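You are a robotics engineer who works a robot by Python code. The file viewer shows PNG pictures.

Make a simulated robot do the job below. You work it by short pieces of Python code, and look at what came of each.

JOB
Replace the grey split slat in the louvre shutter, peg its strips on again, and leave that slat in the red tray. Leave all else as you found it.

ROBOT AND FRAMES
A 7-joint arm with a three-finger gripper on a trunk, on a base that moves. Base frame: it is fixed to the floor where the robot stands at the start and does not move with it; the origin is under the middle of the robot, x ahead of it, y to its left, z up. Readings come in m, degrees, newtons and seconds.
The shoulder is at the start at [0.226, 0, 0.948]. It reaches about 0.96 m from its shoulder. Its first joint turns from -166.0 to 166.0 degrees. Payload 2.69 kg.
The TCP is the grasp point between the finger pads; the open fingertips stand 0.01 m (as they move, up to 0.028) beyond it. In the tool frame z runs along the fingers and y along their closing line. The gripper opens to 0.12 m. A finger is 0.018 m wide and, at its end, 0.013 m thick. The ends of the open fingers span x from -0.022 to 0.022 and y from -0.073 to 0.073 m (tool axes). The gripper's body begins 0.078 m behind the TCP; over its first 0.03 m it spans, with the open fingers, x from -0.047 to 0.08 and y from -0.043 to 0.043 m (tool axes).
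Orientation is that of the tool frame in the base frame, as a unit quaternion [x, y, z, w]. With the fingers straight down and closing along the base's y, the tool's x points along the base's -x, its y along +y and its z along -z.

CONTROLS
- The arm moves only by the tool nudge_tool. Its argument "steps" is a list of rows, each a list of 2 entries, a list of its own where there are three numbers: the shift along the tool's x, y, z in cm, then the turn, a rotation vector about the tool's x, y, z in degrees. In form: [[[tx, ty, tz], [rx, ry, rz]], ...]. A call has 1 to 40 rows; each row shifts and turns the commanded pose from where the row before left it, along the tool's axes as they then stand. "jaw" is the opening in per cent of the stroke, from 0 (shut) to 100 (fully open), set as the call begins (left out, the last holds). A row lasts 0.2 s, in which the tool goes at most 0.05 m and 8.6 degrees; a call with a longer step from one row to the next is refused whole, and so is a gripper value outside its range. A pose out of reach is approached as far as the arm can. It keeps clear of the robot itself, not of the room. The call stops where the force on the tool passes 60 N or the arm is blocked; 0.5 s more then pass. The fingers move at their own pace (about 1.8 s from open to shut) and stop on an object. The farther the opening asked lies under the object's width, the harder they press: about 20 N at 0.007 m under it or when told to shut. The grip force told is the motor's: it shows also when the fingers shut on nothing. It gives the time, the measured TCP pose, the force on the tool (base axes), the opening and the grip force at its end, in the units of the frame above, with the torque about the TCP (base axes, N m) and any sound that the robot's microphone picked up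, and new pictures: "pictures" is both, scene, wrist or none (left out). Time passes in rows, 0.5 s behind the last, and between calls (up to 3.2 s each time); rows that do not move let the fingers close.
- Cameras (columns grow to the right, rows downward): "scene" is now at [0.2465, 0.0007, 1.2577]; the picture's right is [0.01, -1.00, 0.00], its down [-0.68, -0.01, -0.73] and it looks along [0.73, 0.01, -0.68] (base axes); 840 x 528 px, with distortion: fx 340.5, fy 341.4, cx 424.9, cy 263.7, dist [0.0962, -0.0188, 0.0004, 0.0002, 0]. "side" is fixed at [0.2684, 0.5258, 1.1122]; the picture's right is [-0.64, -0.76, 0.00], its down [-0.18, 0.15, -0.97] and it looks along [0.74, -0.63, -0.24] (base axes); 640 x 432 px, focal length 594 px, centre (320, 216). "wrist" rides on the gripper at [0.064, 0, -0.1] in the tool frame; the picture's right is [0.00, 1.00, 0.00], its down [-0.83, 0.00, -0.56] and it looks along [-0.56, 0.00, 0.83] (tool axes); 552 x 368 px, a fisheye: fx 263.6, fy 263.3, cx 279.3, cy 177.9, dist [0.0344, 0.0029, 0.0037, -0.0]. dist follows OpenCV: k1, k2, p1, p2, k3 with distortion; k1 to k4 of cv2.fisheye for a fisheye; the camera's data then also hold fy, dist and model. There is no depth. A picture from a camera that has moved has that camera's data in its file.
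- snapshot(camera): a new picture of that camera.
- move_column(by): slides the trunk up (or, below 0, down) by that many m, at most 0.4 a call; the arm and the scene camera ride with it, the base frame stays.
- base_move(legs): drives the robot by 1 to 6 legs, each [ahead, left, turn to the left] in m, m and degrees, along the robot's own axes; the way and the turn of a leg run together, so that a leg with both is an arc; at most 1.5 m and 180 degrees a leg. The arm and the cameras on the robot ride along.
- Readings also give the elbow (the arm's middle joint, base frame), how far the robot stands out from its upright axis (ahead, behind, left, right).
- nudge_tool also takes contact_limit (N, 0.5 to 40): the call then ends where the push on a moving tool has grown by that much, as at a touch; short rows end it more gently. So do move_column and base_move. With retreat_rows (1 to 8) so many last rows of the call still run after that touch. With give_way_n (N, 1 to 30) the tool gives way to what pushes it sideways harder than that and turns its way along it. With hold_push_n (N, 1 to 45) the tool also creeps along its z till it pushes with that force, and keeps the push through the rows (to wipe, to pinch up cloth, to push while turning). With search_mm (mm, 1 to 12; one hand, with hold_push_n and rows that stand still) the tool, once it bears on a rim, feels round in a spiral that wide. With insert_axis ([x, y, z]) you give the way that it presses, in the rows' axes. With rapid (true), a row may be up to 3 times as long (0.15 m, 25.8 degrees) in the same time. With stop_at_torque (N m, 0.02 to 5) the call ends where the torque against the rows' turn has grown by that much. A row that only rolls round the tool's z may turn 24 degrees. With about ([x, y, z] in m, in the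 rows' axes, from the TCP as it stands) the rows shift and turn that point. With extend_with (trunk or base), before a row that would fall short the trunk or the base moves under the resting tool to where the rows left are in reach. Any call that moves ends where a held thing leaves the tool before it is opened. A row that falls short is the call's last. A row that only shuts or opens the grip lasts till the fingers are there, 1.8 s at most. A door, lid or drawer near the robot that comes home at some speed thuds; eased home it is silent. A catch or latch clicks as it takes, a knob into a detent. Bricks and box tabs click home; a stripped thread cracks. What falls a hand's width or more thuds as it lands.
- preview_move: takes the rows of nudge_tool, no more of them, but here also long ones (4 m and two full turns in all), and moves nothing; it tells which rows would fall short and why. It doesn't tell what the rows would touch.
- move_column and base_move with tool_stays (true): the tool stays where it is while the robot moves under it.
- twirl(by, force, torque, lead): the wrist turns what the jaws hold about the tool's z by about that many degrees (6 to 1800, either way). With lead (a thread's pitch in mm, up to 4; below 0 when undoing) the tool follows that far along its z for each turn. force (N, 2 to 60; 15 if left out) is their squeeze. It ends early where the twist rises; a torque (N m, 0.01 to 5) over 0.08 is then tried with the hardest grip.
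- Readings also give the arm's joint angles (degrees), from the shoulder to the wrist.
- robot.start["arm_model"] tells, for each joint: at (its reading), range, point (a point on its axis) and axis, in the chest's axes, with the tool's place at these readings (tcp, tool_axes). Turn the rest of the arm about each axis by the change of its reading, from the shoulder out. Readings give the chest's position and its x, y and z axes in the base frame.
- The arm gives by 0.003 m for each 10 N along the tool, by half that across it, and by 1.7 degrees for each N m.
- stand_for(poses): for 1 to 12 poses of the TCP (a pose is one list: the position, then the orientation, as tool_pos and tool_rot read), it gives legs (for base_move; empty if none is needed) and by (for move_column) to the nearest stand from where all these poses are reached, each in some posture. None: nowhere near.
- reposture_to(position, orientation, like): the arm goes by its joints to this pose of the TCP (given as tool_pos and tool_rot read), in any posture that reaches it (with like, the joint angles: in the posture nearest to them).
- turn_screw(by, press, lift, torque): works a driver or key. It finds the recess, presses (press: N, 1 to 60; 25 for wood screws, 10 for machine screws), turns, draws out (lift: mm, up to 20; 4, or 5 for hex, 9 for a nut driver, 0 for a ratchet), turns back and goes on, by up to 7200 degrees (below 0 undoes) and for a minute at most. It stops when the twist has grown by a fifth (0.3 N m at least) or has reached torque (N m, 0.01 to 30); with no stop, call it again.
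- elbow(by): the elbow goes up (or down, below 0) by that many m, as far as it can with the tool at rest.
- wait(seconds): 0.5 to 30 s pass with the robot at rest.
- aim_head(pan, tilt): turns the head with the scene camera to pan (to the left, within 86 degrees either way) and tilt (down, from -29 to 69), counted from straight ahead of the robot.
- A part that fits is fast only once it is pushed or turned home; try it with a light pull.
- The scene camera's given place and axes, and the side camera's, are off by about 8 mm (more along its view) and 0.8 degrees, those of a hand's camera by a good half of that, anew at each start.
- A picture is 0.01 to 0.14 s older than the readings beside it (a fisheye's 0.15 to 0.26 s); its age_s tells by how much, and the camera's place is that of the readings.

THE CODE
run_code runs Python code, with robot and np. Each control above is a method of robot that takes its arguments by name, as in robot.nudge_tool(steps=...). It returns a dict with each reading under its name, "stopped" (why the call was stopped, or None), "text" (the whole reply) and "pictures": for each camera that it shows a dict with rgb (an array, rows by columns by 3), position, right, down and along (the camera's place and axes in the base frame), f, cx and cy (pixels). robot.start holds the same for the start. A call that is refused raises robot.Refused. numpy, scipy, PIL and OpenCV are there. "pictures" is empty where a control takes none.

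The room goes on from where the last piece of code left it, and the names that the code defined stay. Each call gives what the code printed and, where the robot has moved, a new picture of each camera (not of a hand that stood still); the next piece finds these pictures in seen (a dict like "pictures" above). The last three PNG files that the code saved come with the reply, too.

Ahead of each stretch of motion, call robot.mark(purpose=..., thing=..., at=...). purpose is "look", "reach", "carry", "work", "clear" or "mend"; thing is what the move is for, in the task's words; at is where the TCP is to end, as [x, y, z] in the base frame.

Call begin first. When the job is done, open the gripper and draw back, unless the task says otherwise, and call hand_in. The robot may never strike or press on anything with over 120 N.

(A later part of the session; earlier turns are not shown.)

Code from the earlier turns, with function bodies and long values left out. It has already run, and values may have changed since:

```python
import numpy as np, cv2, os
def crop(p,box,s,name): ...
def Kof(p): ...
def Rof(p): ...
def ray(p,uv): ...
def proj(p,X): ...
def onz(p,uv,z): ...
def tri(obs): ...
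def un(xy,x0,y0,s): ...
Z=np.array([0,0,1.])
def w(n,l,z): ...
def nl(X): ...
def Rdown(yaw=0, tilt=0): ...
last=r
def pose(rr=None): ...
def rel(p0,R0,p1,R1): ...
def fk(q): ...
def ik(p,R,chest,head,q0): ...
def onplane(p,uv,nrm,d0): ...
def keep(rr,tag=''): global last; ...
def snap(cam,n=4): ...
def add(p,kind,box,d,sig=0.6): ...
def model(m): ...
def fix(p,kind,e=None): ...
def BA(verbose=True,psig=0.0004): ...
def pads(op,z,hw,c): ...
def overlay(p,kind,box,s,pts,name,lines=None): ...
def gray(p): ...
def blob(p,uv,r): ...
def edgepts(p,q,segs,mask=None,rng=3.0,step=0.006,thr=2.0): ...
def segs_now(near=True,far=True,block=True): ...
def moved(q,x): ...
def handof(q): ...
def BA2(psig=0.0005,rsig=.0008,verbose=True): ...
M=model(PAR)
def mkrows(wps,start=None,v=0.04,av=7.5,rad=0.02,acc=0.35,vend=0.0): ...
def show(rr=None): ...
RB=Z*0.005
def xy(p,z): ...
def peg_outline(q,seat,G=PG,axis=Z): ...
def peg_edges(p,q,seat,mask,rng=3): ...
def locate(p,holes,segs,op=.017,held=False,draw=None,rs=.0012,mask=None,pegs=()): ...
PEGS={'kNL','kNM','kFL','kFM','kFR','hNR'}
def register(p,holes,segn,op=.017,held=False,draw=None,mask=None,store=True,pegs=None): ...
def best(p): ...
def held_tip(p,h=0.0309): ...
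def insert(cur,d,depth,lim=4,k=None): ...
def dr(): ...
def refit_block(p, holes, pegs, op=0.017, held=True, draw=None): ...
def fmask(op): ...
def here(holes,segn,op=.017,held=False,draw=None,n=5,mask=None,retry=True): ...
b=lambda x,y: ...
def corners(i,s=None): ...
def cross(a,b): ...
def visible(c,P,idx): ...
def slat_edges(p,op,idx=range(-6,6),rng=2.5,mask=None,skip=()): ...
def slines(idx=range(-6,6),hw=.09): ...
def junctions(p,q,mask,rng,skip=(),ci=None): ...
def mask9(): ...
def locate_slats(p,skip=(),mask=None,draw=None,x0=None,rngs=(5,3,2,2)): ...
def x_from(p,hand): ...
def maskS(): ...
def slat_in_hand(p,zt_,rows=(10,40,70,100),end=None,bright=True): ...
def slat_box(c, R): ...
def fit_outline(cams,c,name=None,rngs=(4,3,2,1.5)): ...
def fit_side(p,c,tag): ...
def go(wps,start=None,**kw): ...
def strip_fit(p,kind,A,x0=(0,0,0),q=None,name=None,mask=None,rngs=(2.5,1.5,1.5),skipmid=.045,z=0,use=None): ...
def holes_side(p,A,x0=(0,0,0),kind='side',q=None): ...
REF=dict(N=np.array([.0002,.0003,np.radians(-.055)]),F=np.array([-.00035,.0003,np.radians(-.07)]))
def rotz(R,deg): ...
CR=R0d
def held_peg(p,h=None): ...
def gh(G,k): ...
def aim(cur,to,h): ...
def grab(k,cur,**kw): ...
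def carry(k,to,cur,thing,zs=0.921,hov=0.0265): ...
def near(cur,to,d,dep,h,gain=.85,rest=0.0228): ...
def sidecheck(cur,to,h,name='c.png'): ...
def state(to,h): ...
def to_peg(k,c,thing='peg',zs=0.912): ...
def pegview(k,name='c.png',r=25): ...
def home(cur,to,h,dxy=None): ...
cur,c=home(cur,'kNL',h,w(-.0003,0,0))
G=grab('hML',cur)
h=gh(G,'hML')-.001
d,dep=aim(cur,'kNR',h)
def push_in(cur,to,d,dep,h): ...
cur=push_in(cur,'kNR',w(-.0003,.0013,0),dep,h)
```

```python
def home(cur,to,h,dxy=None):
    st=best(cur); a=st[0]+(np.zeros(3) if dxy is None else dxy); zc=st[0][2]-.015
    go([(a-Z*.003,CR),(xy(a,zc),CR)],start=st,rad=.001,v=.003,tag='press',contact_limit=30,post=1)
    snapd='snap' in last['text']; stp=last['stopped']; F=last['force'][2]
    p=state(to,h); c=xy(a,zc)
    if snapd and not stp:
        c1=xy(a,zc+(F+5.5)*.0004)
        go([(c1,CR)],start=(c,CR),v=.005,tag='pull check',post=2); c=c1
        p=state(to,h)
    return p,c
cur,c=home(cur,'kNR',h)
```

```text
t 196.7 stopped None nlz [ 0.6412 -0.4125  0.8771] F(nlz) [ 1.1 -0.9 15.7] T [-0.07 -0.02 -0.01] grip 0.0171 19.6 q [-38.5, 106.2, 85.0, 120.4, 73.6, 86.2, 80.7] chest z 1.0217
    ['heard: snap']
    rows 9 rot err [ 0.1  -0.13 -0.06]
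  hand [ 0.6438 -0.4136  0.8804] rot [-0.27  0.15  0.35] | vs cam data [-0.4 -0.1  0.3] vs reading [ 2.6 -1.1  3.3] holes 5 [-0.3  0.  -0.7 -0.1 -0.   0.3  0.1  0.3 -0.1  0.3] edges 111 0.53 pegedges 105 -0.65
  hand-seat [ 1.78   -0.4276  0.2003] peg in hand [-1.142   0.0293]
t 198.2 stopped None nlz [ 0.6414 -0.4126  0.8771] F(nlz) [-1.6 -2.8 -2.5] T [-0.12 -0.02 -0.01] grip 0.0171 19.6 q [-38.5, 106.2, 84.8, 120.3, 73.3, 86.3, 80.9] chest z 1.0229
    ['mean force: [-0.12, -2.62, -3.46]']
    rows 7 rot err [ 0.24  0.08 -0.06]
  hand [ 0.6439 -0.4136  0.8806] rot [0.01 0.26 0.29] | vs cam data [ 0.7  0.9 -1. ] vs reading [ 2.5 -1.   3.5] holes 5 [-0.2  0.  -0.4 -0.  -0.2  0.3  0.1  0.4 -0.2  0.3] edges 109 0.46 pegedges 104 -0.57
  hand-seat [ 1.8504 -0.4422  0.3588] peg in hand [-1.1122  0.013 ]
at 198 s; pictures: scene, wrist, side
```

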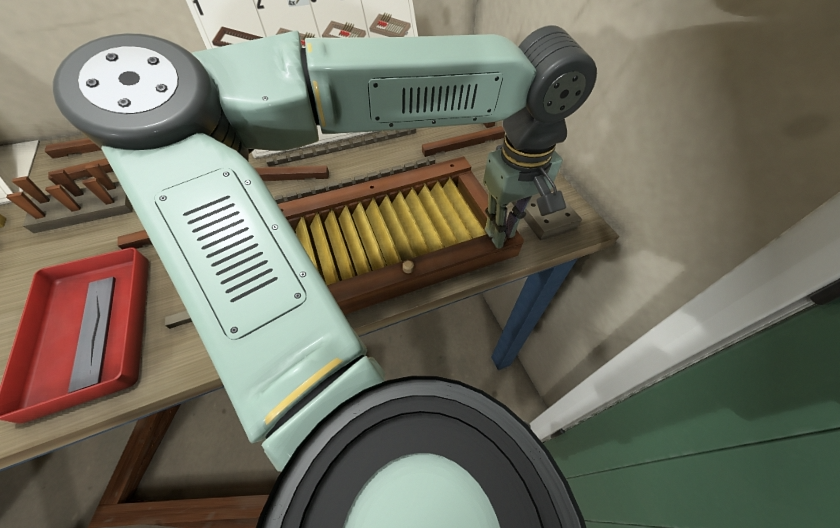

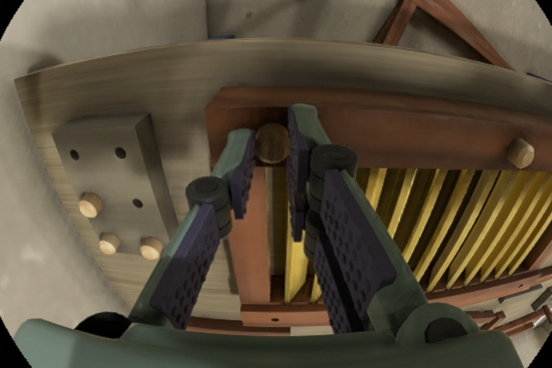

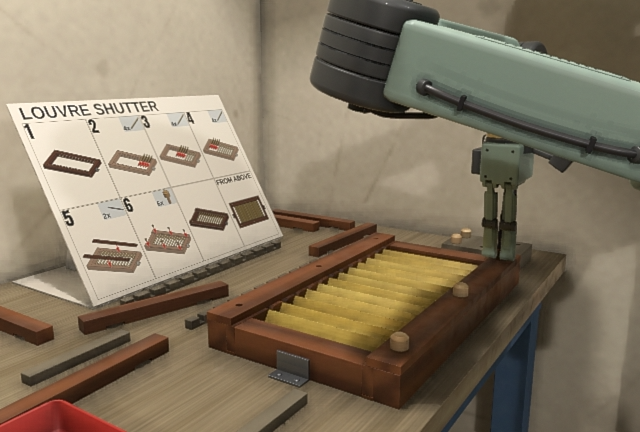

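```python
def fetch(k,to,c,prev):
    global G,h
    PEGS.add(prev)
    cur=to_peg(k,c)
    assert np.linalg.norm(nl(cur['hand'][0]-M[k])[:2])<.0045
    pegview(prev,'a.png')
    G=grab(k,cur); h=gh(G,k)-.001; print(h)
    assert .016<last['grip_width']<.019
    G['peg']=held_peg(G,h)-[.0003,0]
    cur=carry(k,to,G,'peg',hov=.026); d,dep=aim(cur,to,h); cur['peg']=held_peg(cur,h); sidecheck(cur,to,h)
    return cur,d,dep
cur,d,dep=fetch('hMR','kFM',c,'kNR')
```

```text
t 201.7 stopped None nlz [ 0.7019 -0.5647  0.8708] F(nlz) [-0.3 -0.   1.4] T [ 0.02 -0.03  0.02] grip 0.0323 0.1 q [-13.2, 103.9, 92.0, 88.1, 75.9, 88.7, 88.3] chest z 1.023
    ['mean force: [0.54, -0.17, -0.38]']
    rows 11 rot err [ 0.13  0.1  -0.06]
  hand [ 0.7044 -0.5653  0.877 ] rot [-0.06  0.5   0.26] | vs cam data [ 2.3  0.9 -0.6] vs reading [ 2.5 -0.6  6.2] holes 3 [0.2 0.2 0.1 0.2 0.1 0.5] edges 89 0.36 pegedges 91 -0.14
  off [-0.4434  0.2927 14.7722]
t 203.1 stopped None nlz [ 0.7031 -0.5647  0.8541] F(nlz) [ 0.3  0.2 -0.6] T [0.02 0.   0.01] grip 0.0323 0.1 q [-13.3, 102.7, 93.1, 88.7, 77.1, 87.4, 88.1] chest z 1.023
    rows 5 rot err [ 0.13  0.1  -0.06]
t 203.8 stopped None nlz [ 0.703  -0.5647  0.8539] F(nlz) [-0.  -0.7  0.2] T [-0.02 -0.02 -0.02] grip 0.0173 20.2 q [-13.3, 102.7, 93.1, 88.7, 77.1, 87.4, 88.1] chest z 1.023
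    ['mean force: [0.33, -0.01, -0.18]']
  hand [ 0.7047 -0.5649  0.8595] rot [-0.12  0.41  0.26] | vs cam data [ 0.4 -0.4  0.3] vs reading [ 1.7 -0.1  5.6] holes 3 [ 0.   0.1 -0.3  0.1 -0.5  0.9] edges 71 0.29 pegedges 32 -0.18
  hand-seat [ 0.5044  0.7218 30.3008] peg in hand [0.1861 0.7124]
0.03038050238547295
t 207.1 stopped None nlz [ 0.8476 -0.2438  0.9029] F(nlz) [0.7 0.7 0. ] T [0.01 0.03 0.01] grip 0.0173 19.6 q [-55.2, 103.6, 85.2, 95.4, 76.2, 93.6, 121.7] chest z 1.0224
    ['mean force: [0.16, -0.02, -0.36]']
    rows 16 rot err [ 0.34 -0.05 -0.18]
  hand [ 0.8466 -0.2433  0.9079] rot [0.09 0.22 0.06] | vs cam data [-1.3  1.2  0.2] vs reading [-1.   0.6  5. ] holes 2 [-0.   0.5 -0.   0.2] edges 62 0.26 pegedges 0 
  head [-1.0344 -0.0983] tip [-1.3248 -0.0182] correction [0.5423 0.1166] height 30.23341036649775
at 207 s; pictures: scene, wrist, side, a.png, w.png, c.png
```

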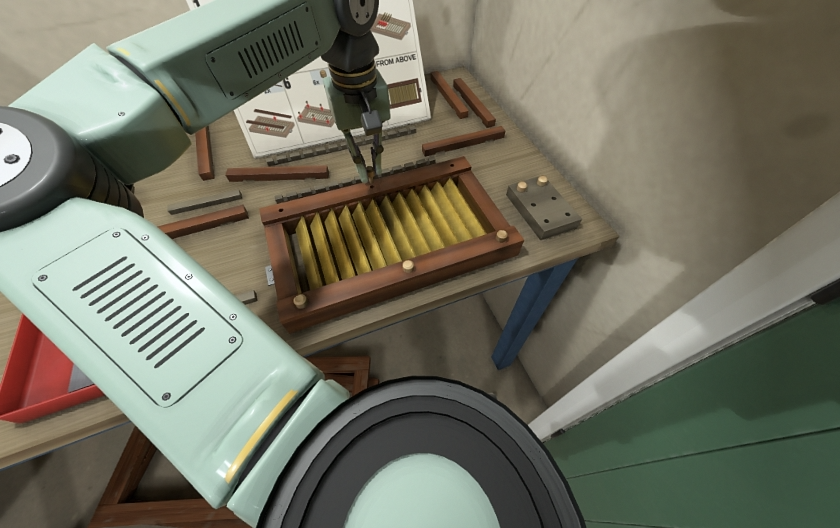

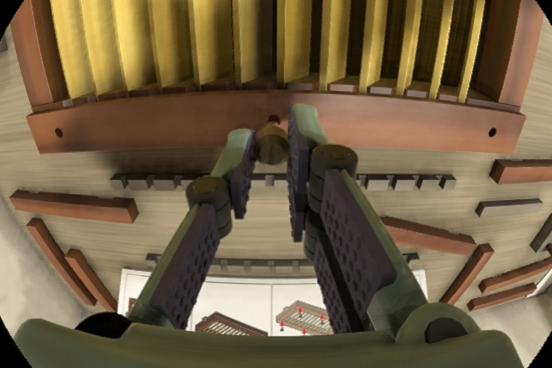

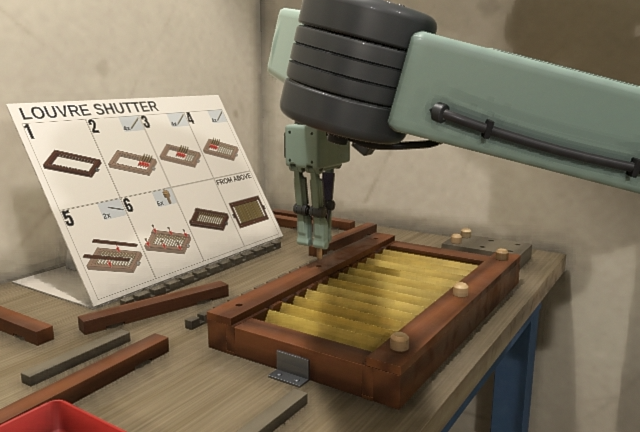

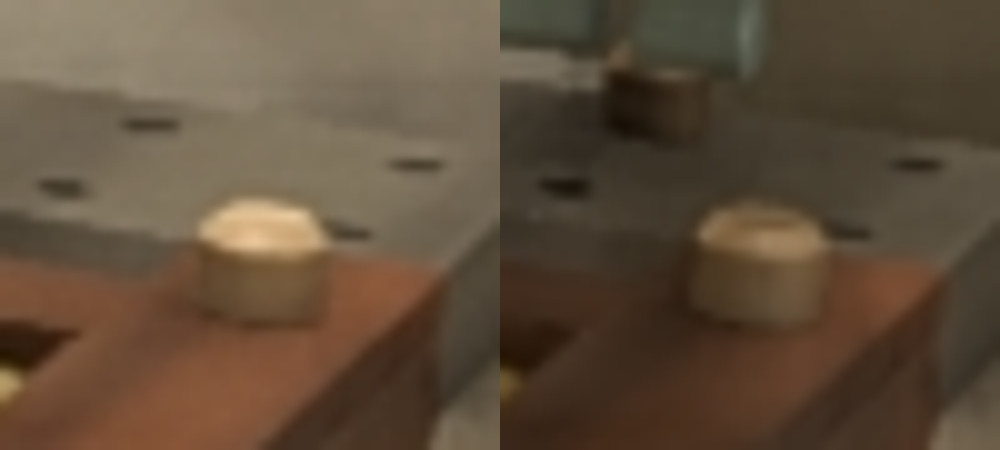

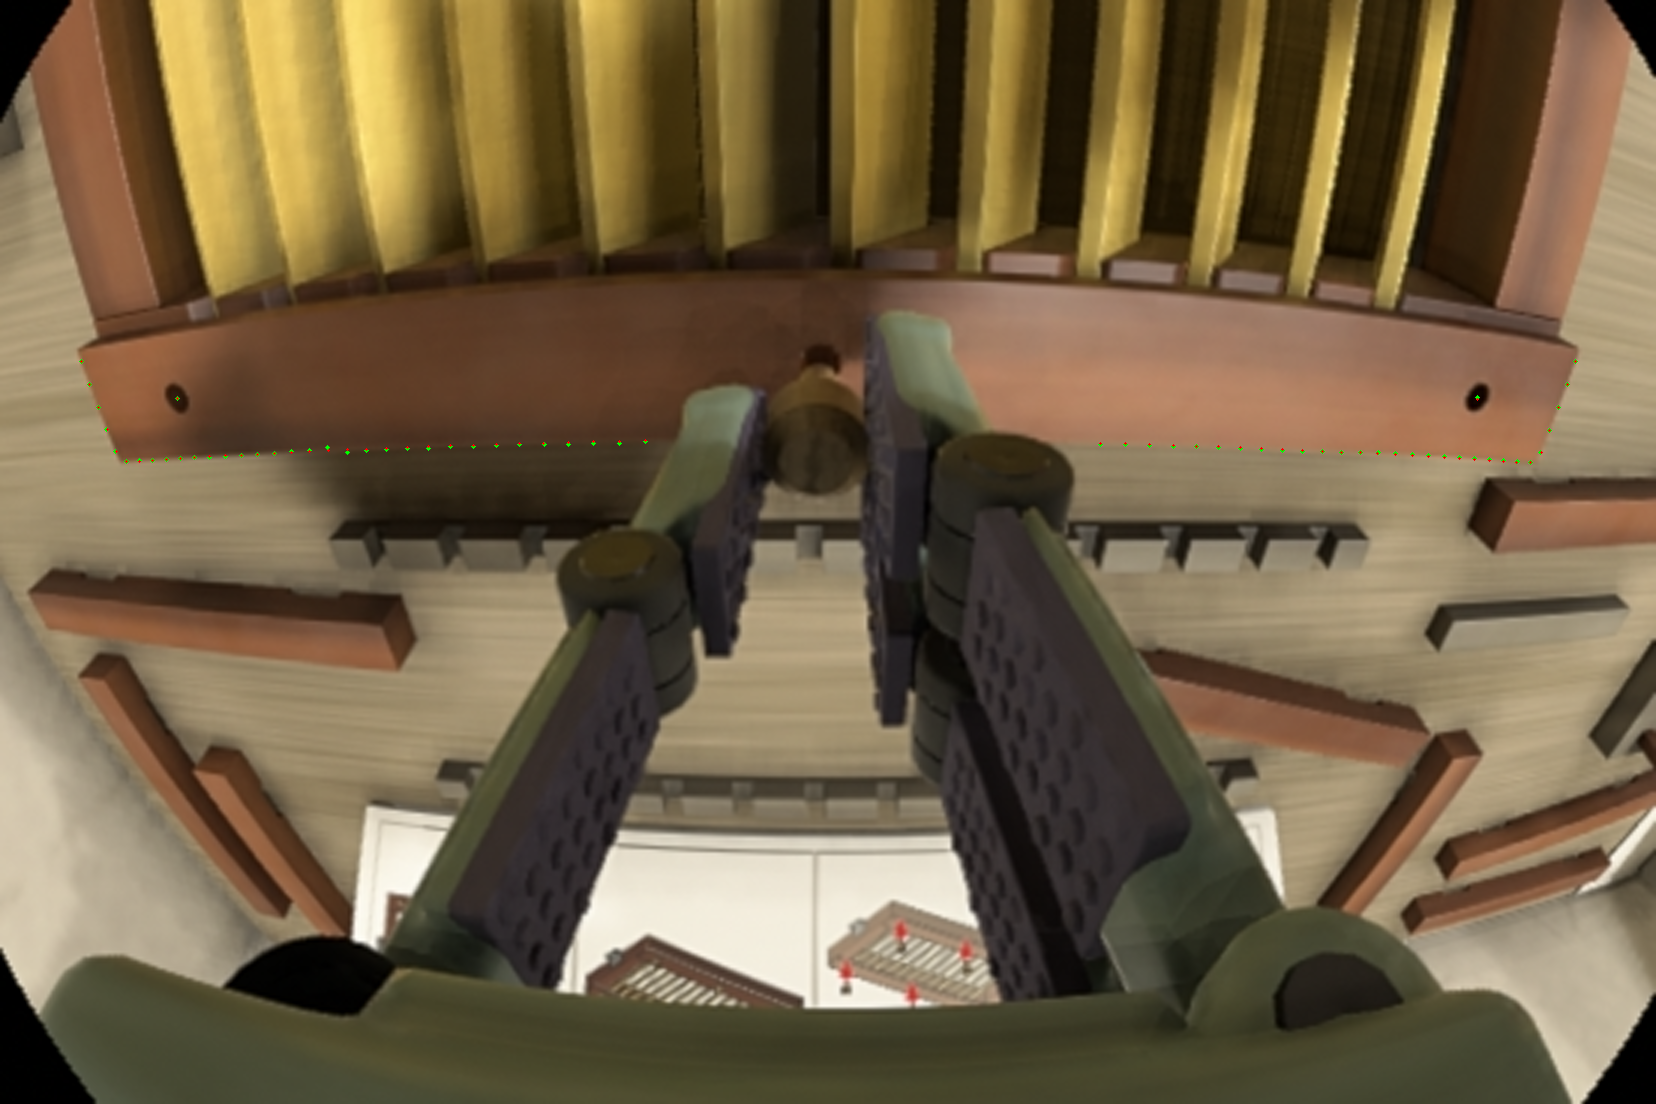

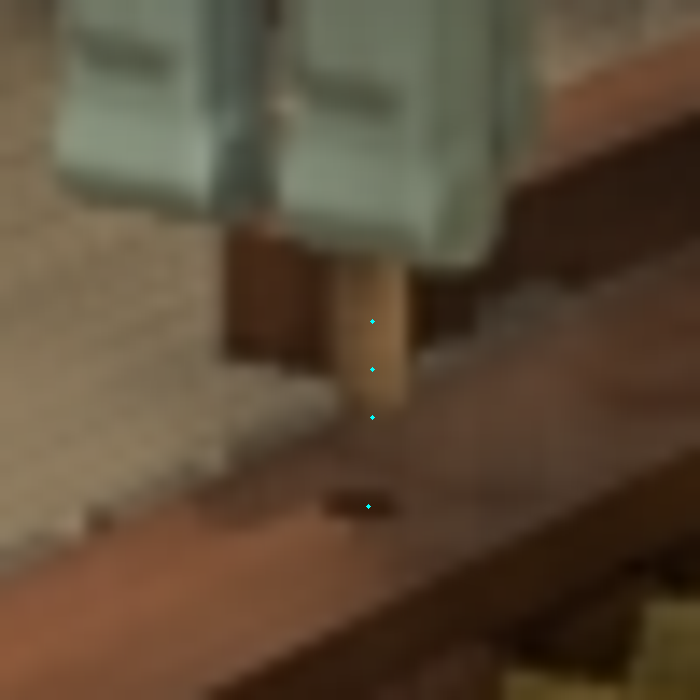

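```python
cur=push_in(cur,'kFM',w(.0006,.00015,0),dep,h); sidecheck(cur,'kFM',h)
print('F',(strip_fit(snap('side',6),'side','F',REF['F'])-REF['F'])*[1000,1000,57.3])
```

```text
t 209.4 stopped stopped in row 9: the force on the tool changed by as much as was asked; the commanded pose now lies on the row's line, as far along as the tool got nlz [ 0.8456 -0.2426  0.8785] F(nlz) [-0.   1.9 -0.4] T [ 0.   -0.02  0.03] grip 0.0173 19.6 q [-55.6, 101.9, 87.0, 96.8, 78.0, 91.8, 121.2] chest z 1.0208
    ["stopped in row 9: the force on the tool changed by as much as was asked; the commanded pose now lies on the row's line, as far along as the tool got"]
    rows 9 rot err [ 0.34 -0.05 -0.18]
  hand [ 0.8466 -0.2437  0.8839] rot [0.2  0.29 0.13] | vs cam data [-0.2  0.5 -0.2] vs reading [ 1.  -1.1  5.4] holes 2 [ 0.   0.6 -0.   0.2] edges 57 0.1 pegedges 0 
  hand-seat [ 0.7168 -0.5325  6.236 ] peg in hand [-0.7399  0.4938]
F side n,l mm [-0.58  0.61] yaw 0.039 [(34, -0.58), (18, -0.23), (38, 0.17), (38, 0.03), (15, -0.01), (14, 0.08)]
F [-0.2317  0.3086  0.1091]
at 209 s; pictures: scene, wrist, side, c.png
```

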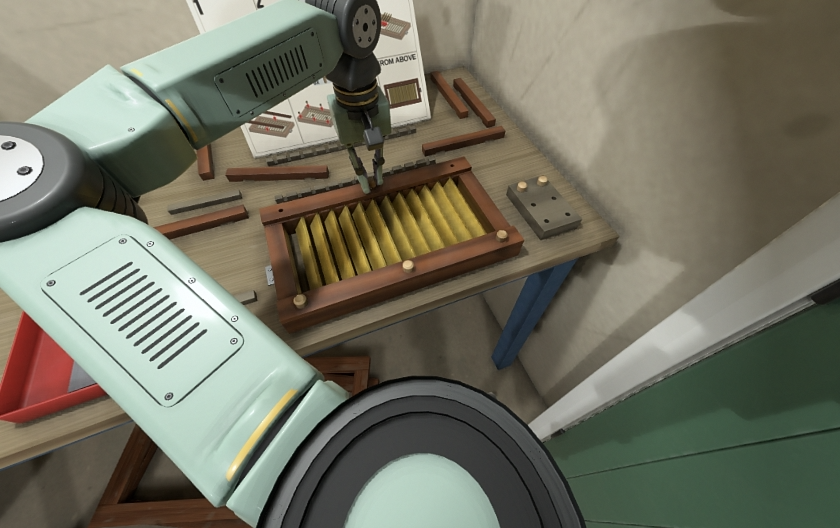

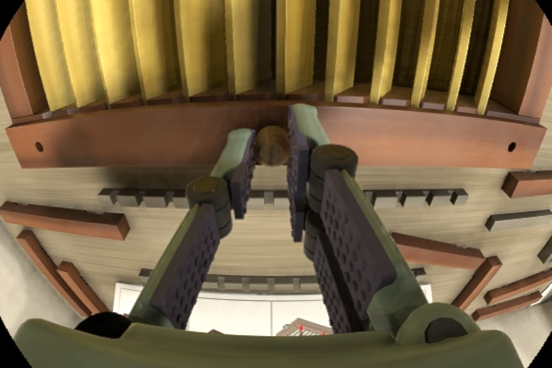

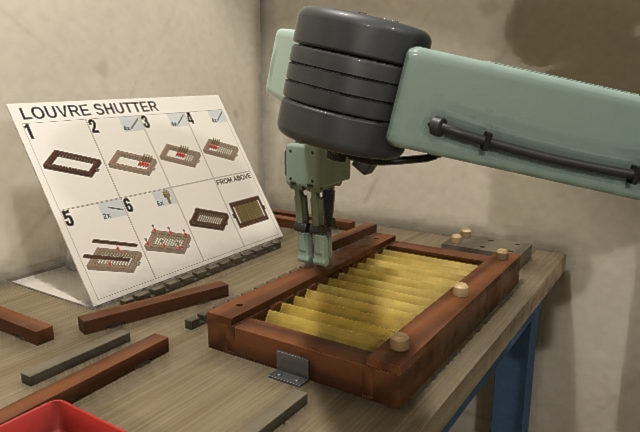

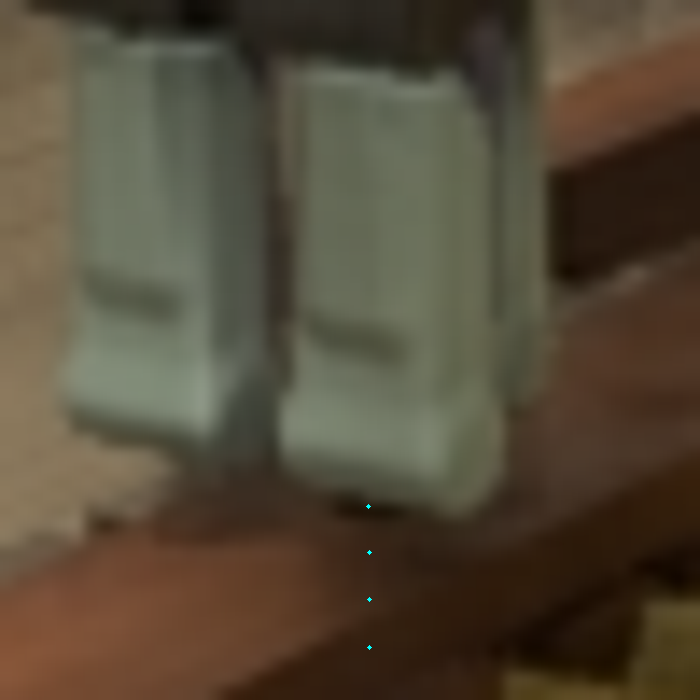

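```python
cur,c=home(cur,'kFM',h)
```

```text
t 211.3 stopped None nlz [ 0.8461 -0.2431  0.8714] F(nlz) [-0.2 -1.7 12.3] T [-0.1   0.04  0.  ] grip 0.0173 20.1 q [-55.6, 101.2, 87.6, 96.9, 78.6, 91.1, 121.2] chest z 1.0212
    ['heard: snap']
    rows 9 rot err [ 0.1  -0.13 -0.06]
  hand [ 0.847  -0.2438  0.8767] rot [-0.06  0.11  0.16] | vs cam data [-1.   0.2 -0.6] vs reading [ 1.  -0.7  5.3] holes 2 [-0.   0.5 -0.   0.1] edges 58 0.14 pegedges 0 
  hand-seat [ 1.1552 -0.5456 -0.9734] peg in hand [ 0.2641 -0.1598]
t 212.6 stopped None nlz [ 0.8462 -0.243   0.8714] F(nlz) [-0.3 -4.1 -5.1] T [-0.18  0.03  0.01] grip 0.0173 20.2 q [-55.7, 101.3, 87.5, 97.0, 78.4, 91.2, 121.3] chest z 1.0223
    ['mean force: [0.1, -3.72, -5.14]']
    rows 6 rot err [-0.1   0.13 -0.06]
  hand [ 0.8471 -0.2435  0.8768] rot [-0.17  0.33  0.1 ] | vs cam data [-0.1 -0.1 -1. ] vs reading [ 0.9 -0.5  5.4] holes 2 [-0.   0.5 -0.   0.1] edges 58 0.12 pegedges 0 
  hand-seat [ 1.246  -0.29   -0.9249] peg in hand [ 0.2155 -0.2528]
at 213 s; pictures: scene, wrist, side
```

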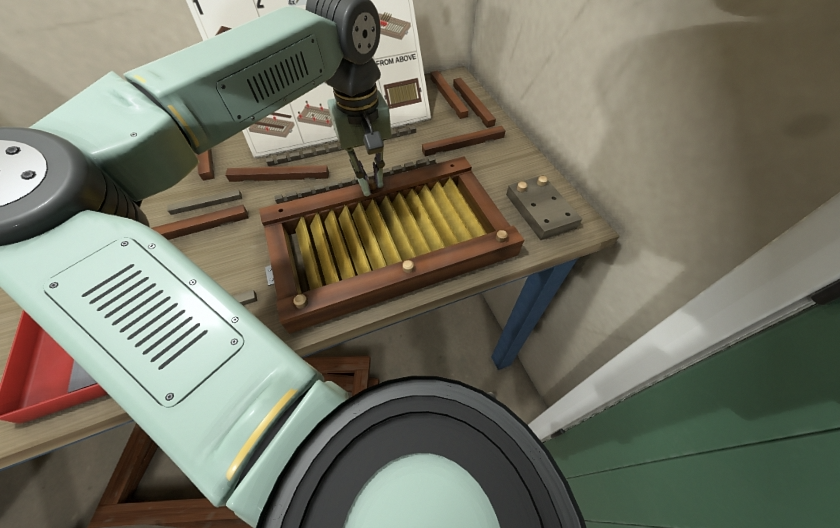

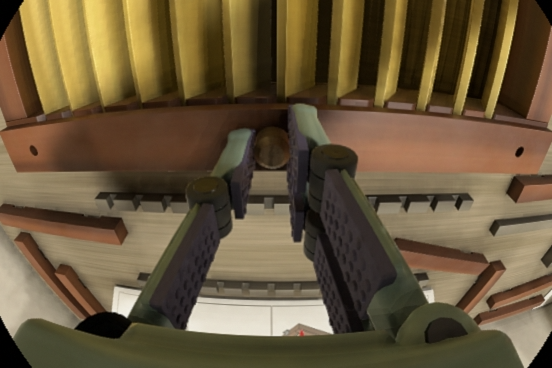

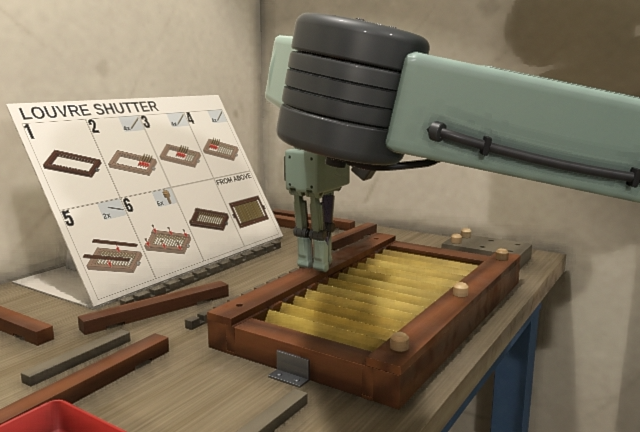

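```python
OFF2=w(0.0006,0,0)+Z*0.0336
cur,d,dep=fetch('hFL','kFL',c,'kFM')
```

```text
t 216.7 stopped None nlz [ 0.7502 -0.5184  0.8704] F(nlz) [-0.7  0.2  0.5] T [ 0.01 -0.    0.07] grip 0.0322 0.0 q [-19.8, 102.9, 91.1, 87.7, 77.0, 89.5, 95.2] chest z 1.0225
    ['mean force: [0.24, -0.08, -0.32]']
    rows 14 rot err [ 0.    0.   -0.06]
  hand [ 0.7519 -0.5197  0.8744] rot [-0.11  0.11  0.51] | vs cam data [-0.3  0.7 -0.5] vs reading [ 1.7 -1.3  4. ] holes 2 [-0.   1.9 -0.2  0.5] edges 58 0.63 pegedges 72 -0.52
  off [ 2.0117  0.8408 11.5473]
t 218.2 stopped None nlz [ 0.7481 -0.52    0.8578] F(nlz) [ 1.2 -0.1 -0.4] T [-0.03  0.02  0.03] grip 0.0322 0.0 q [-19.9, 102.1, 91.8, 88.7, 77.8, 88.6, 94.4] chest z 1.0225
    rows 5 rot err [ 0.    0.   -0.06]
t 219.2 stopped None nlz [ 0.7481 -0.5199  0.858 ] F(nlz) [-0.9 -0.3  1.5] T [ 0.04 -0.    0.03] grip 0.0174 20.1 q [-19.9, 102.1, 91.8, 88.7, 77.8, 88.6, 94.4] chest z 1.0225
    ['mean force: [-0.12, 0.03, 0.02]']
  hand [ 0.7492 -0.5197  0.8635] rot [-0.02  0.19  0.24] | vs cam data [ 0.7  0.1 -0. ] vs reading [1.1 0.1 5.5] holes 2 [-0.2  1.1 -0.4  0. ] edges 50 0.45 pegedges 46 -0.16
  hand-seat [-0.0909  0.7763 34.2082] peg in hand [0.9433 0.0492]
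0.03272489019666101
t 222.9 stopped None nlz [ 0.843  -0.0735  0.9029] F(nlz) [-0.3  0.2 -0.1] T [-0.02 -0.03 -0.02] grip 0.0174 19.8 q [-74.8, 100.6, 82.2, 97.3, 78.5, 96.4, 139.1] chest z 1.0221
    ['mean force: [0.4, 0.22, -0.65]']
    rows 18 rot err [ 0.11 -0.02 -0.06]
  hand [ 0.8443 -0.074   0.9071] rot [-0.16  0.22  0.06] | vs cam data [-0.1  1.3 -1.6] vs reading [ 1.4 -0.6  4.2] holes 0 [] edges 38 0.2 pegedges 26 -0.91
  head [ 0.2483 -0.0947] tip [-0.0319 -0.6351] correction [1.4682 1.2703] height 27.036223353965287
at 223 s; pictures: scene, wrist, side, a.png, w.png, c.png
```

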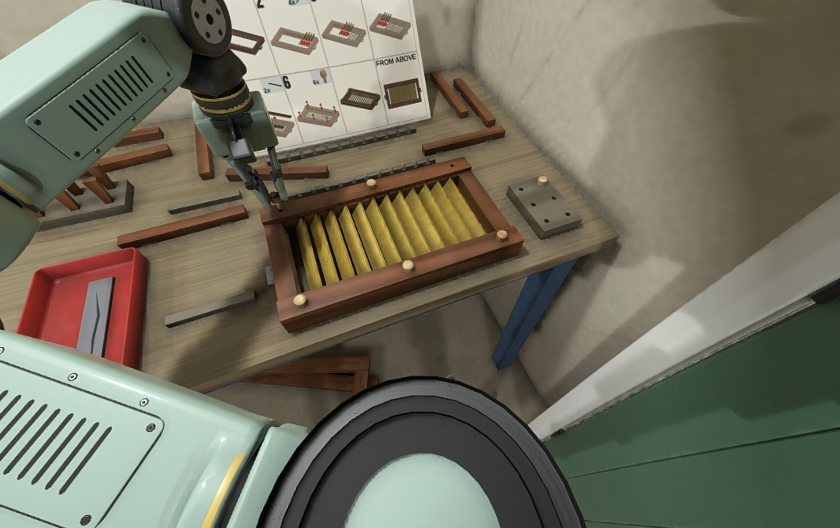

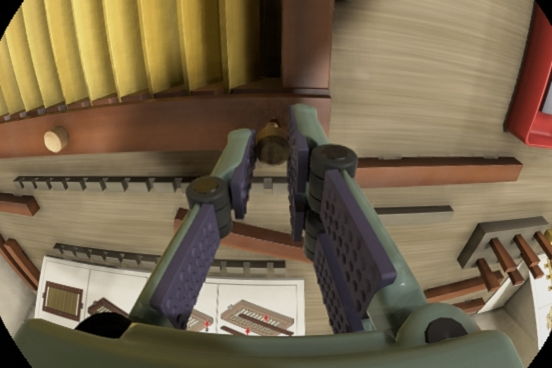

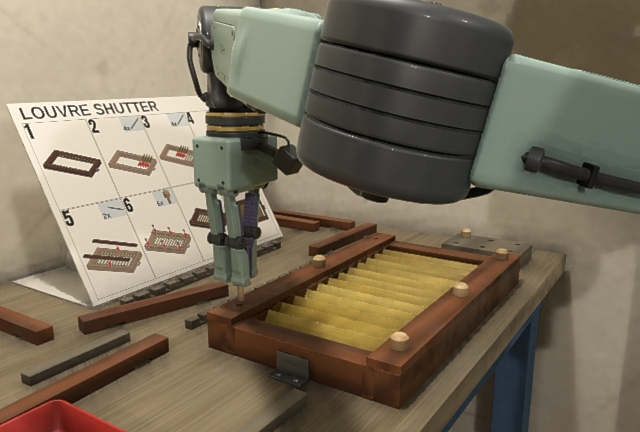

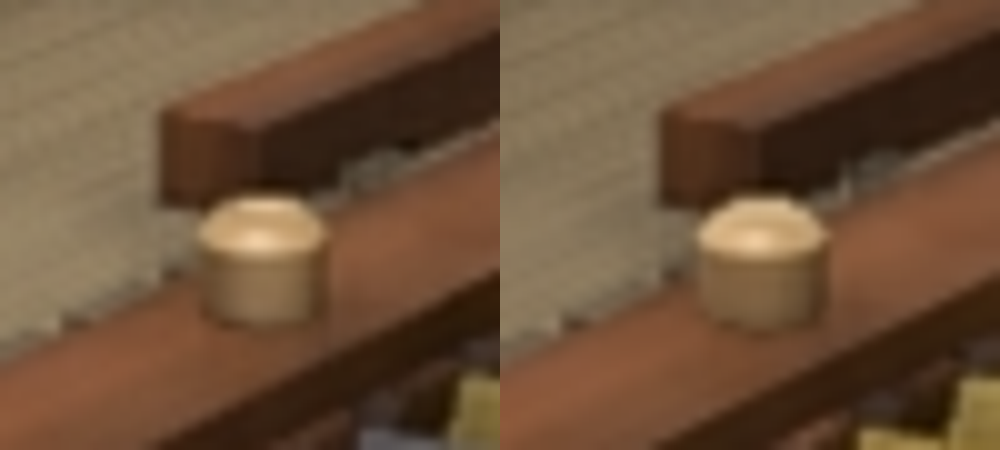

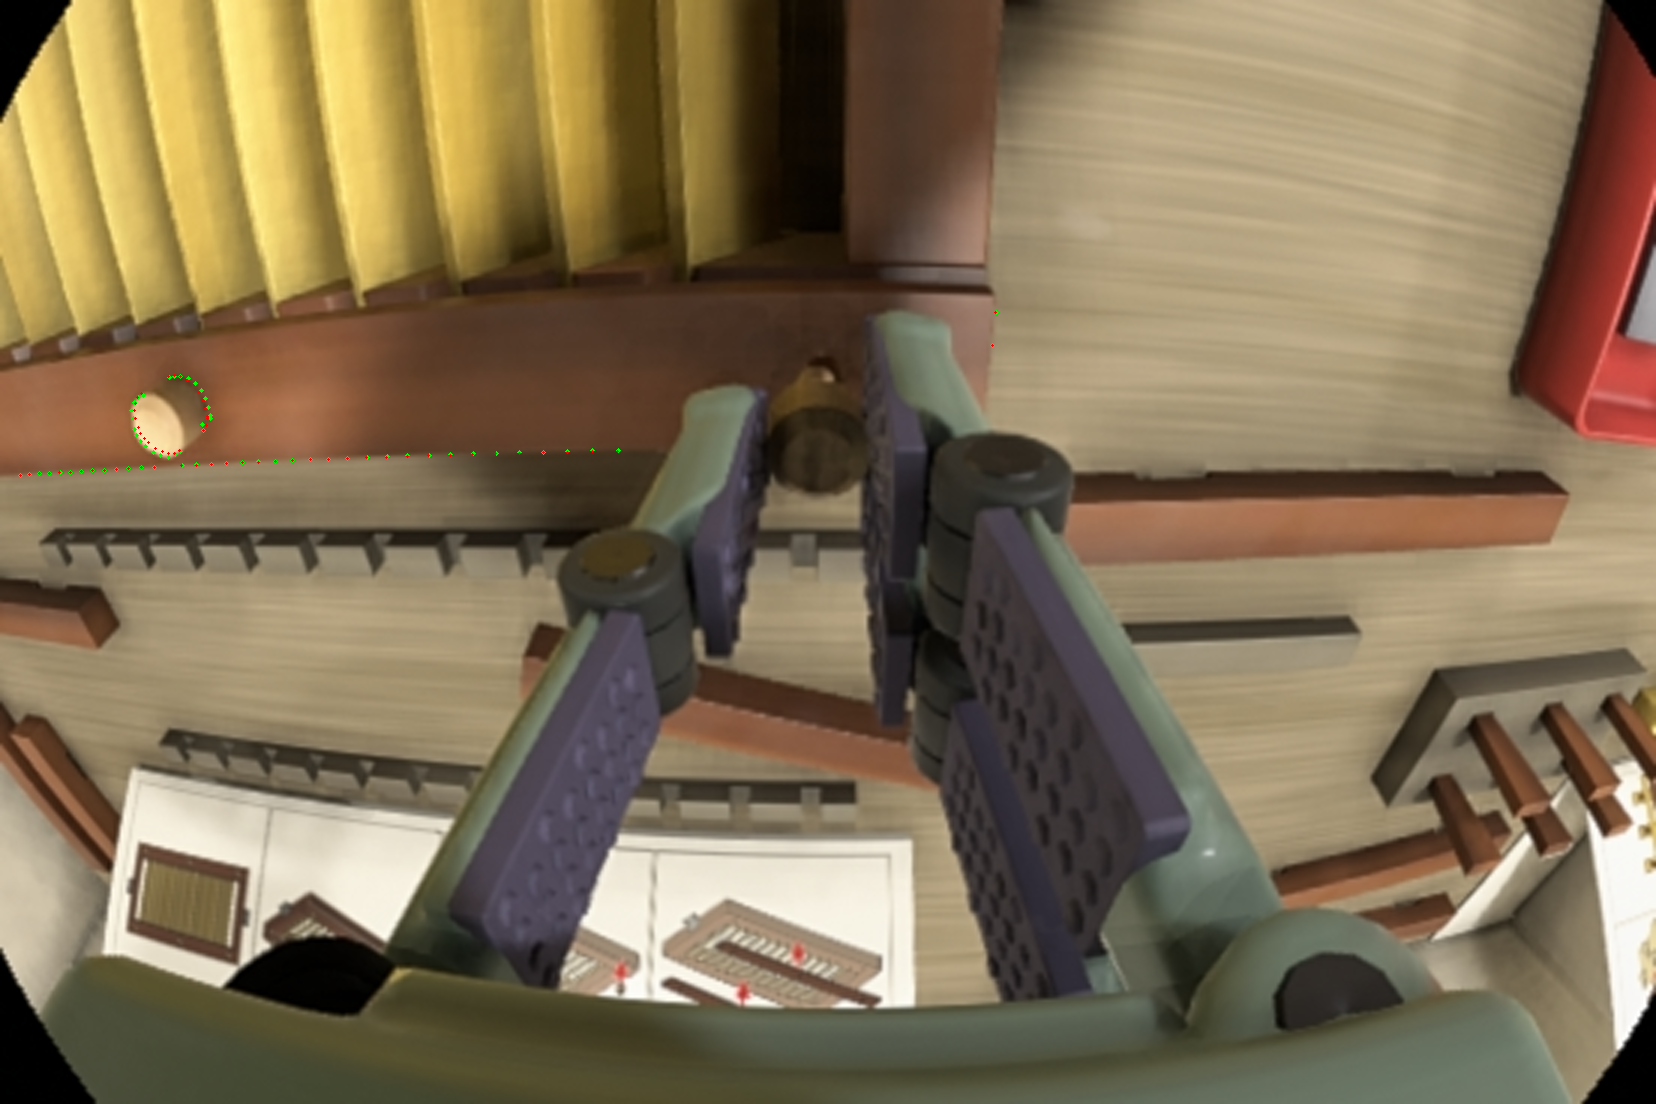

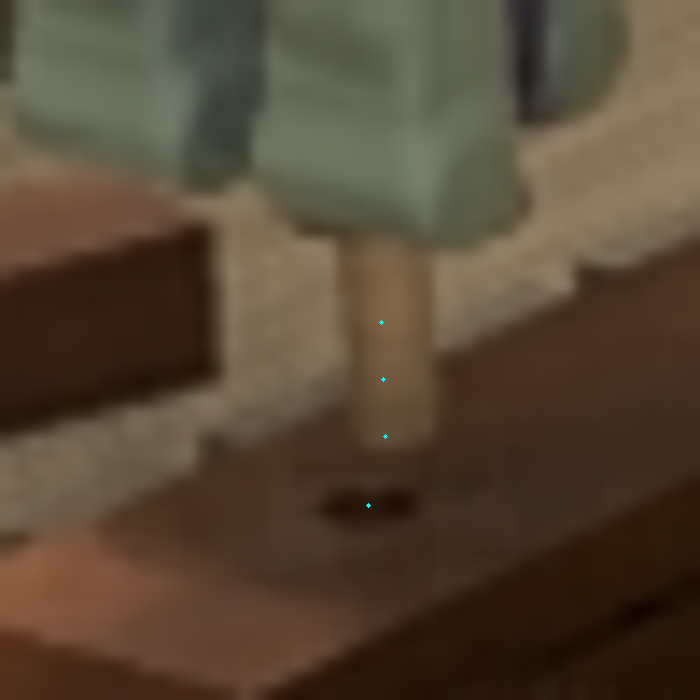

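```python
cur=push_in(cur,'kFL',w(.0016,.0012,0),dep,h); sidecheck(cur,'kFL',h)
print('F',(strip_fit(snap('side',6),'side','F',REF['F'])-REF['F'])*[1000,1000,57.3])
```

```text
t 225.2 stopped stopped in row 8: the force on the tool changed by as much as was asked; the commanded pose now lies on the row's line, as far along as the tool got nlz [ 0.8446 -0.0726  0.8834] F(nlz) [-0.4  0.8 -0.1] T [-0.    0.03  0.01] grip 0.0174 20.0 q [-74.8, 99.2, 83.8, 97.7, 80.1, 94.9, 139.1] chest z 1.022
    ["stopped in row 8: the force on the tool changed by as much as was asked; the commanded pose now lies on the row's line, as far along as the tool got"]
    rows 8 rot err [ 0.11 -0.02 -0.06]
  hand [ 0.8455 -0.0734  0.8876] rot [-0.04  0.23  0.24] | vs cam data [-0.8  1.  -1.1] vs reading [ 0.9 -0.8  4.2] holes 0 [] edges 33 0.3 pegedges 30 -0.43
  hand-seat [-0.4087 -0.1901  7.5881] peg in hand [0.3616 0.0206]
F side n,l mm [-0.66  0.52] yaw -0.049 [(22, -0.69), (28, -0.1), (38, 0.08), (38, 0.01), (15, -0.01), (14, 0.05)]
F [-0.3106  0.2241  0.0209]
at 225 s; pictures: scene, wrist, side, c.png
```

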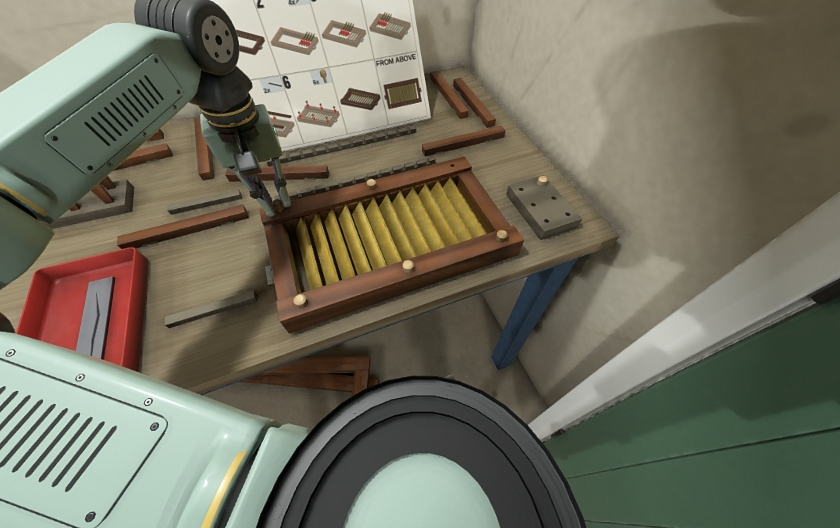

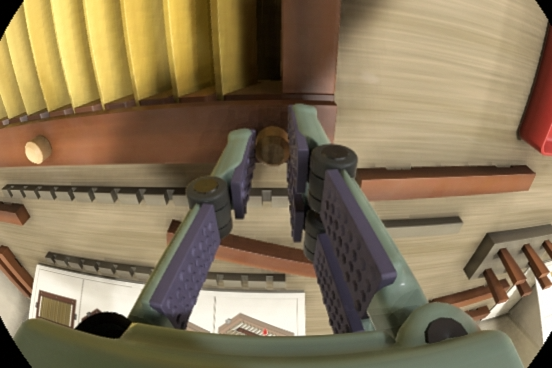

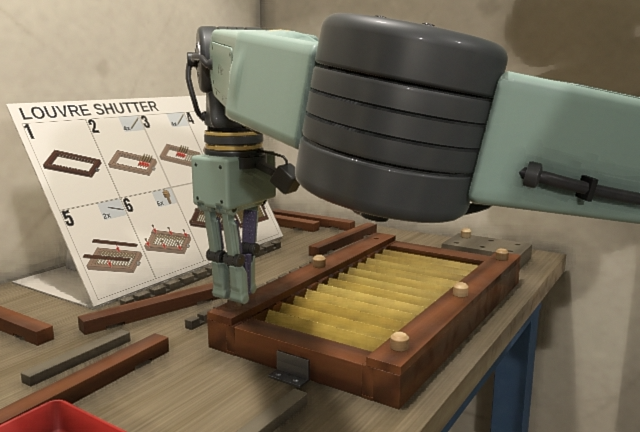

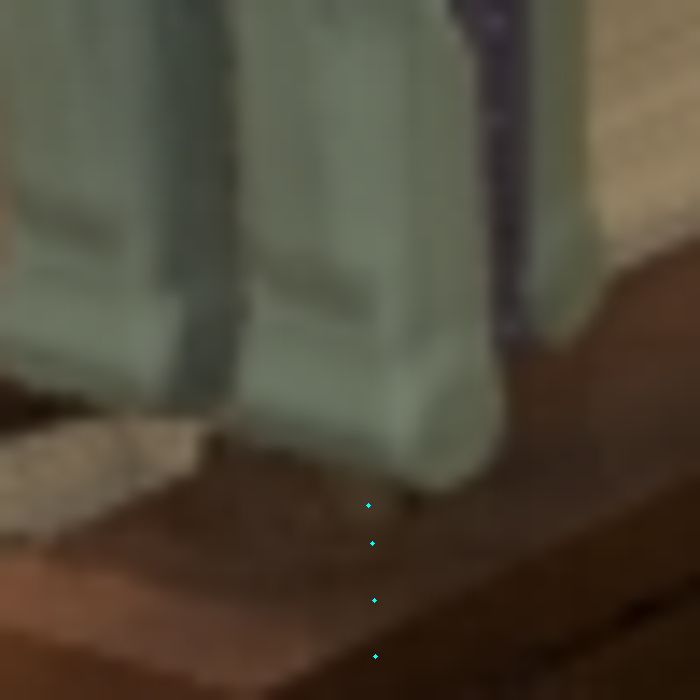

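```python
cur,c=home(cur,'kFL',h)
```

```text
t 227.1 stopped None nlz [ 0.8444 -0.0732  0.8755] F(nlz) [ 0.3 -0.6 15.8] T [-0.06 -0.03  0.04] grip 0.0174 19.4 q [-74.9, 98.4, 84.5, 98.2, 81.0, 94.0, 138.9] chest z 1.0216
    ['heard: snap']
    rows 9 rot err [ 0.08 -0.24 -0.18]
  hand [ 0.8455 -0.0737  0.8801] rot [-0.22 -0.11  0.12] | vs cam data [-0.9  0.1 -0. ] vs reading [ 1.1 -0.5  4.6] holes 0 [] edges 32 0.34 pegedges 33 -0.6
  hand-seat [-0.3665 -0.4683  0.0225] peg in hand [ 0.8299 -0.1242]
t 228.6 stopped None nlz [ 0.8446 -0.0732  0.8752] F(nlz) [ 0.4  0.2 -2.3] T [ 0.   -0.03 -0.02] grip 0.0174 20.5 q [-74.9, 98.6, 84.5, 98.1, 80.8, 94.2, 138.9] chest z 1.0202
    ['mean force: [1.39, 0.0, -2.1]']
    rows 7 rot err [ 0.13  0.1  -0.06]
  hand [ 0.8456 -0.0739  0.8791] rot [-0.19  0.27  0.1 ] | vs cam data [-0.9  2.2  0.1] vs reading [ 1.  -0.6  3.9] holes 0 [] edges 31 0.16 pegedges 24 0.09
  hand-seat [-0.2366 -0.6501 -0.9084] peg in hand [ 1.3174 -0.1122]
at 229 s; pictures: scene, wrist, side
```

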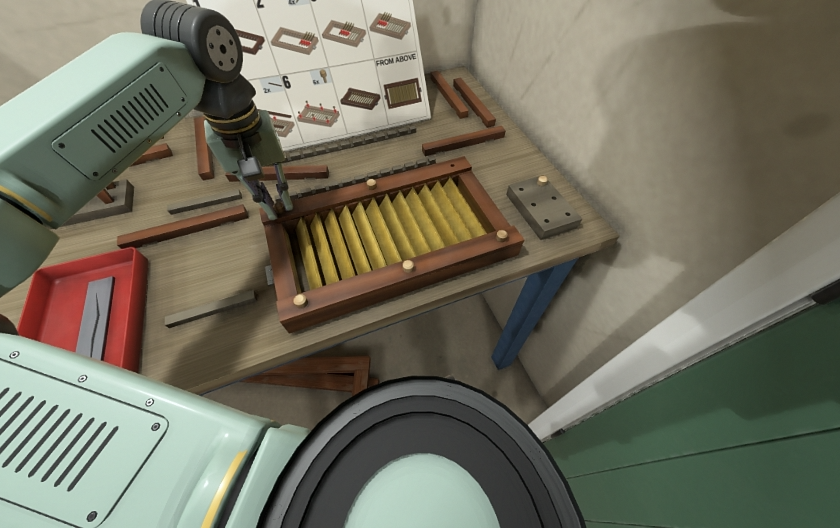

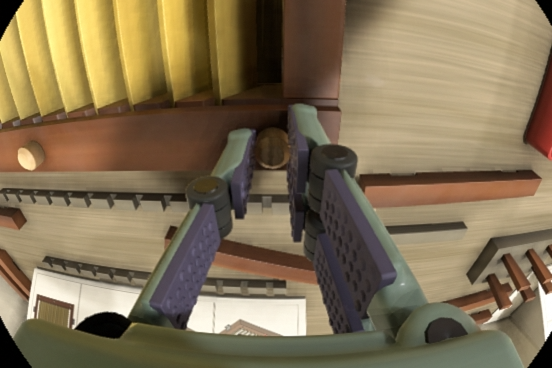

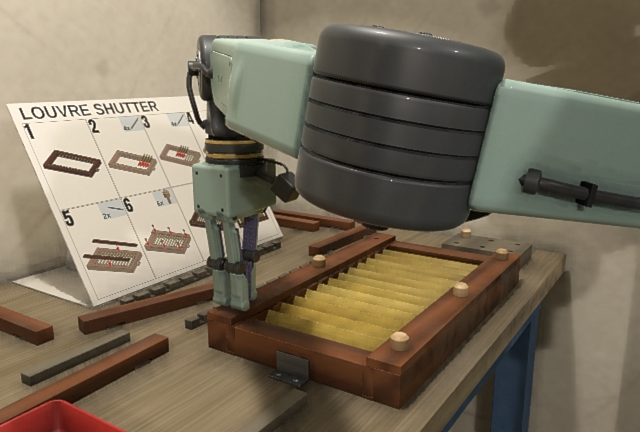

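```python
cur,d,dep=fetch('hFR','kFR',c,'kFL')
```

```text
t 233.4 stopped None nlz [ 0.7495 -0.5648  0.8671] F(nlz) [ 0.3 -0.8 -0.6] T [-0.01 -0.02 -0.02] grip 0.0319 0.1 q [-12.3, 101.5, 91.6, 79.7, 78.4, 90.6, 95.6] chest z 1.0202
    ['mean force: [0.17, 0.19, -0.3]']
    rows 19 rot err [ 0.13  0.1  -0.06]
  hand [ 0.7512 -0.5652  0.8718] rot [-0.26  0.25  0.18] | vs cam data [0.  0.8 0.5] vs reading [ 1.7 -0.4  4.7] holes 3 [ 0.1  0.2 -0.3  1.1  0.   1.1] edges 54 0.39 pegedges 37 -0.14
  off [1.3359 0.4429 8.9556]
t 234.7 stopped None nlz [ 0.7486 -0.5641  0.8576] F(nlz) [-0.4  0.1 -0.3] T [ 0.01 -0.01  0.01] grip 0.0319 0.1 q [-12.4, 100.9, 92.1, 80.4, 78.9, 89.9, 95.2] chest z 1.0202
    rows 4 rot err [ 0.13  0.1  -0.06]
t 235.5 stopped None nlz [ 0.7485 -0.5642  0.8576] F(nlz) [0.3 0.  0.2] T [-0.03 -0.01  0.03] grip 0.0167 19.7 q [-12.4, 100.9, 92.1, 80.4, 78.9, 89.9, 95.2] chest z 1.0202
    ['mean force: [0.03, -0.24, 0.05]']
  hand [ 0.7507 -0.5654  0.8631] rot [-0.21  0.22  0.21] | vs cam data [0.6 0.2 0.5] vs reading [ 2.1 -1.2  5.5] holes 4 [ 0.  -0.5 -0.1  0.2 -0.2  0.1 -0.2  0.2] edges 53 0.26 pegedges 0 
  hand-seat [ 1.3777  0.2078 33.8369] peg in hand [-0.789   0.2961]
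0.03250212207330304
t 238.0 stopped None nlz [ 0.8452 -0.4134  0.9029] F(nlz) [ 0.9 -0.2 -0.5] T [ 0.02 -0.01  0.  ] grip 0.0167 20.0 q [-31.5, 103.2, 87.6, 82.0, 77.3, 94.3, 111.7] chest z 1.0203
    ['mean force: [-0.09, 0.19, -0.35]']
    rows 12 rot err [ 0.13  0.1  -0.06]
  hand [ 0.8457 -0.4135  0.9076] rot [-0.18  0.27  0.05] | vs cam data [ 0.3  1.4 -1.2] vs reading [ 0.5 -0.   4.7] holes 0 [] edges 47 0.27 pegedges 21 -0.51
  head [-1.1259  0.196 ] tip [-1.7434  0.4667] correction [ 1.6742 -0.1174] height 27.802547489459332
at 238 s; pictures: scene, wrist, side, a.png, w.png, c.png
```

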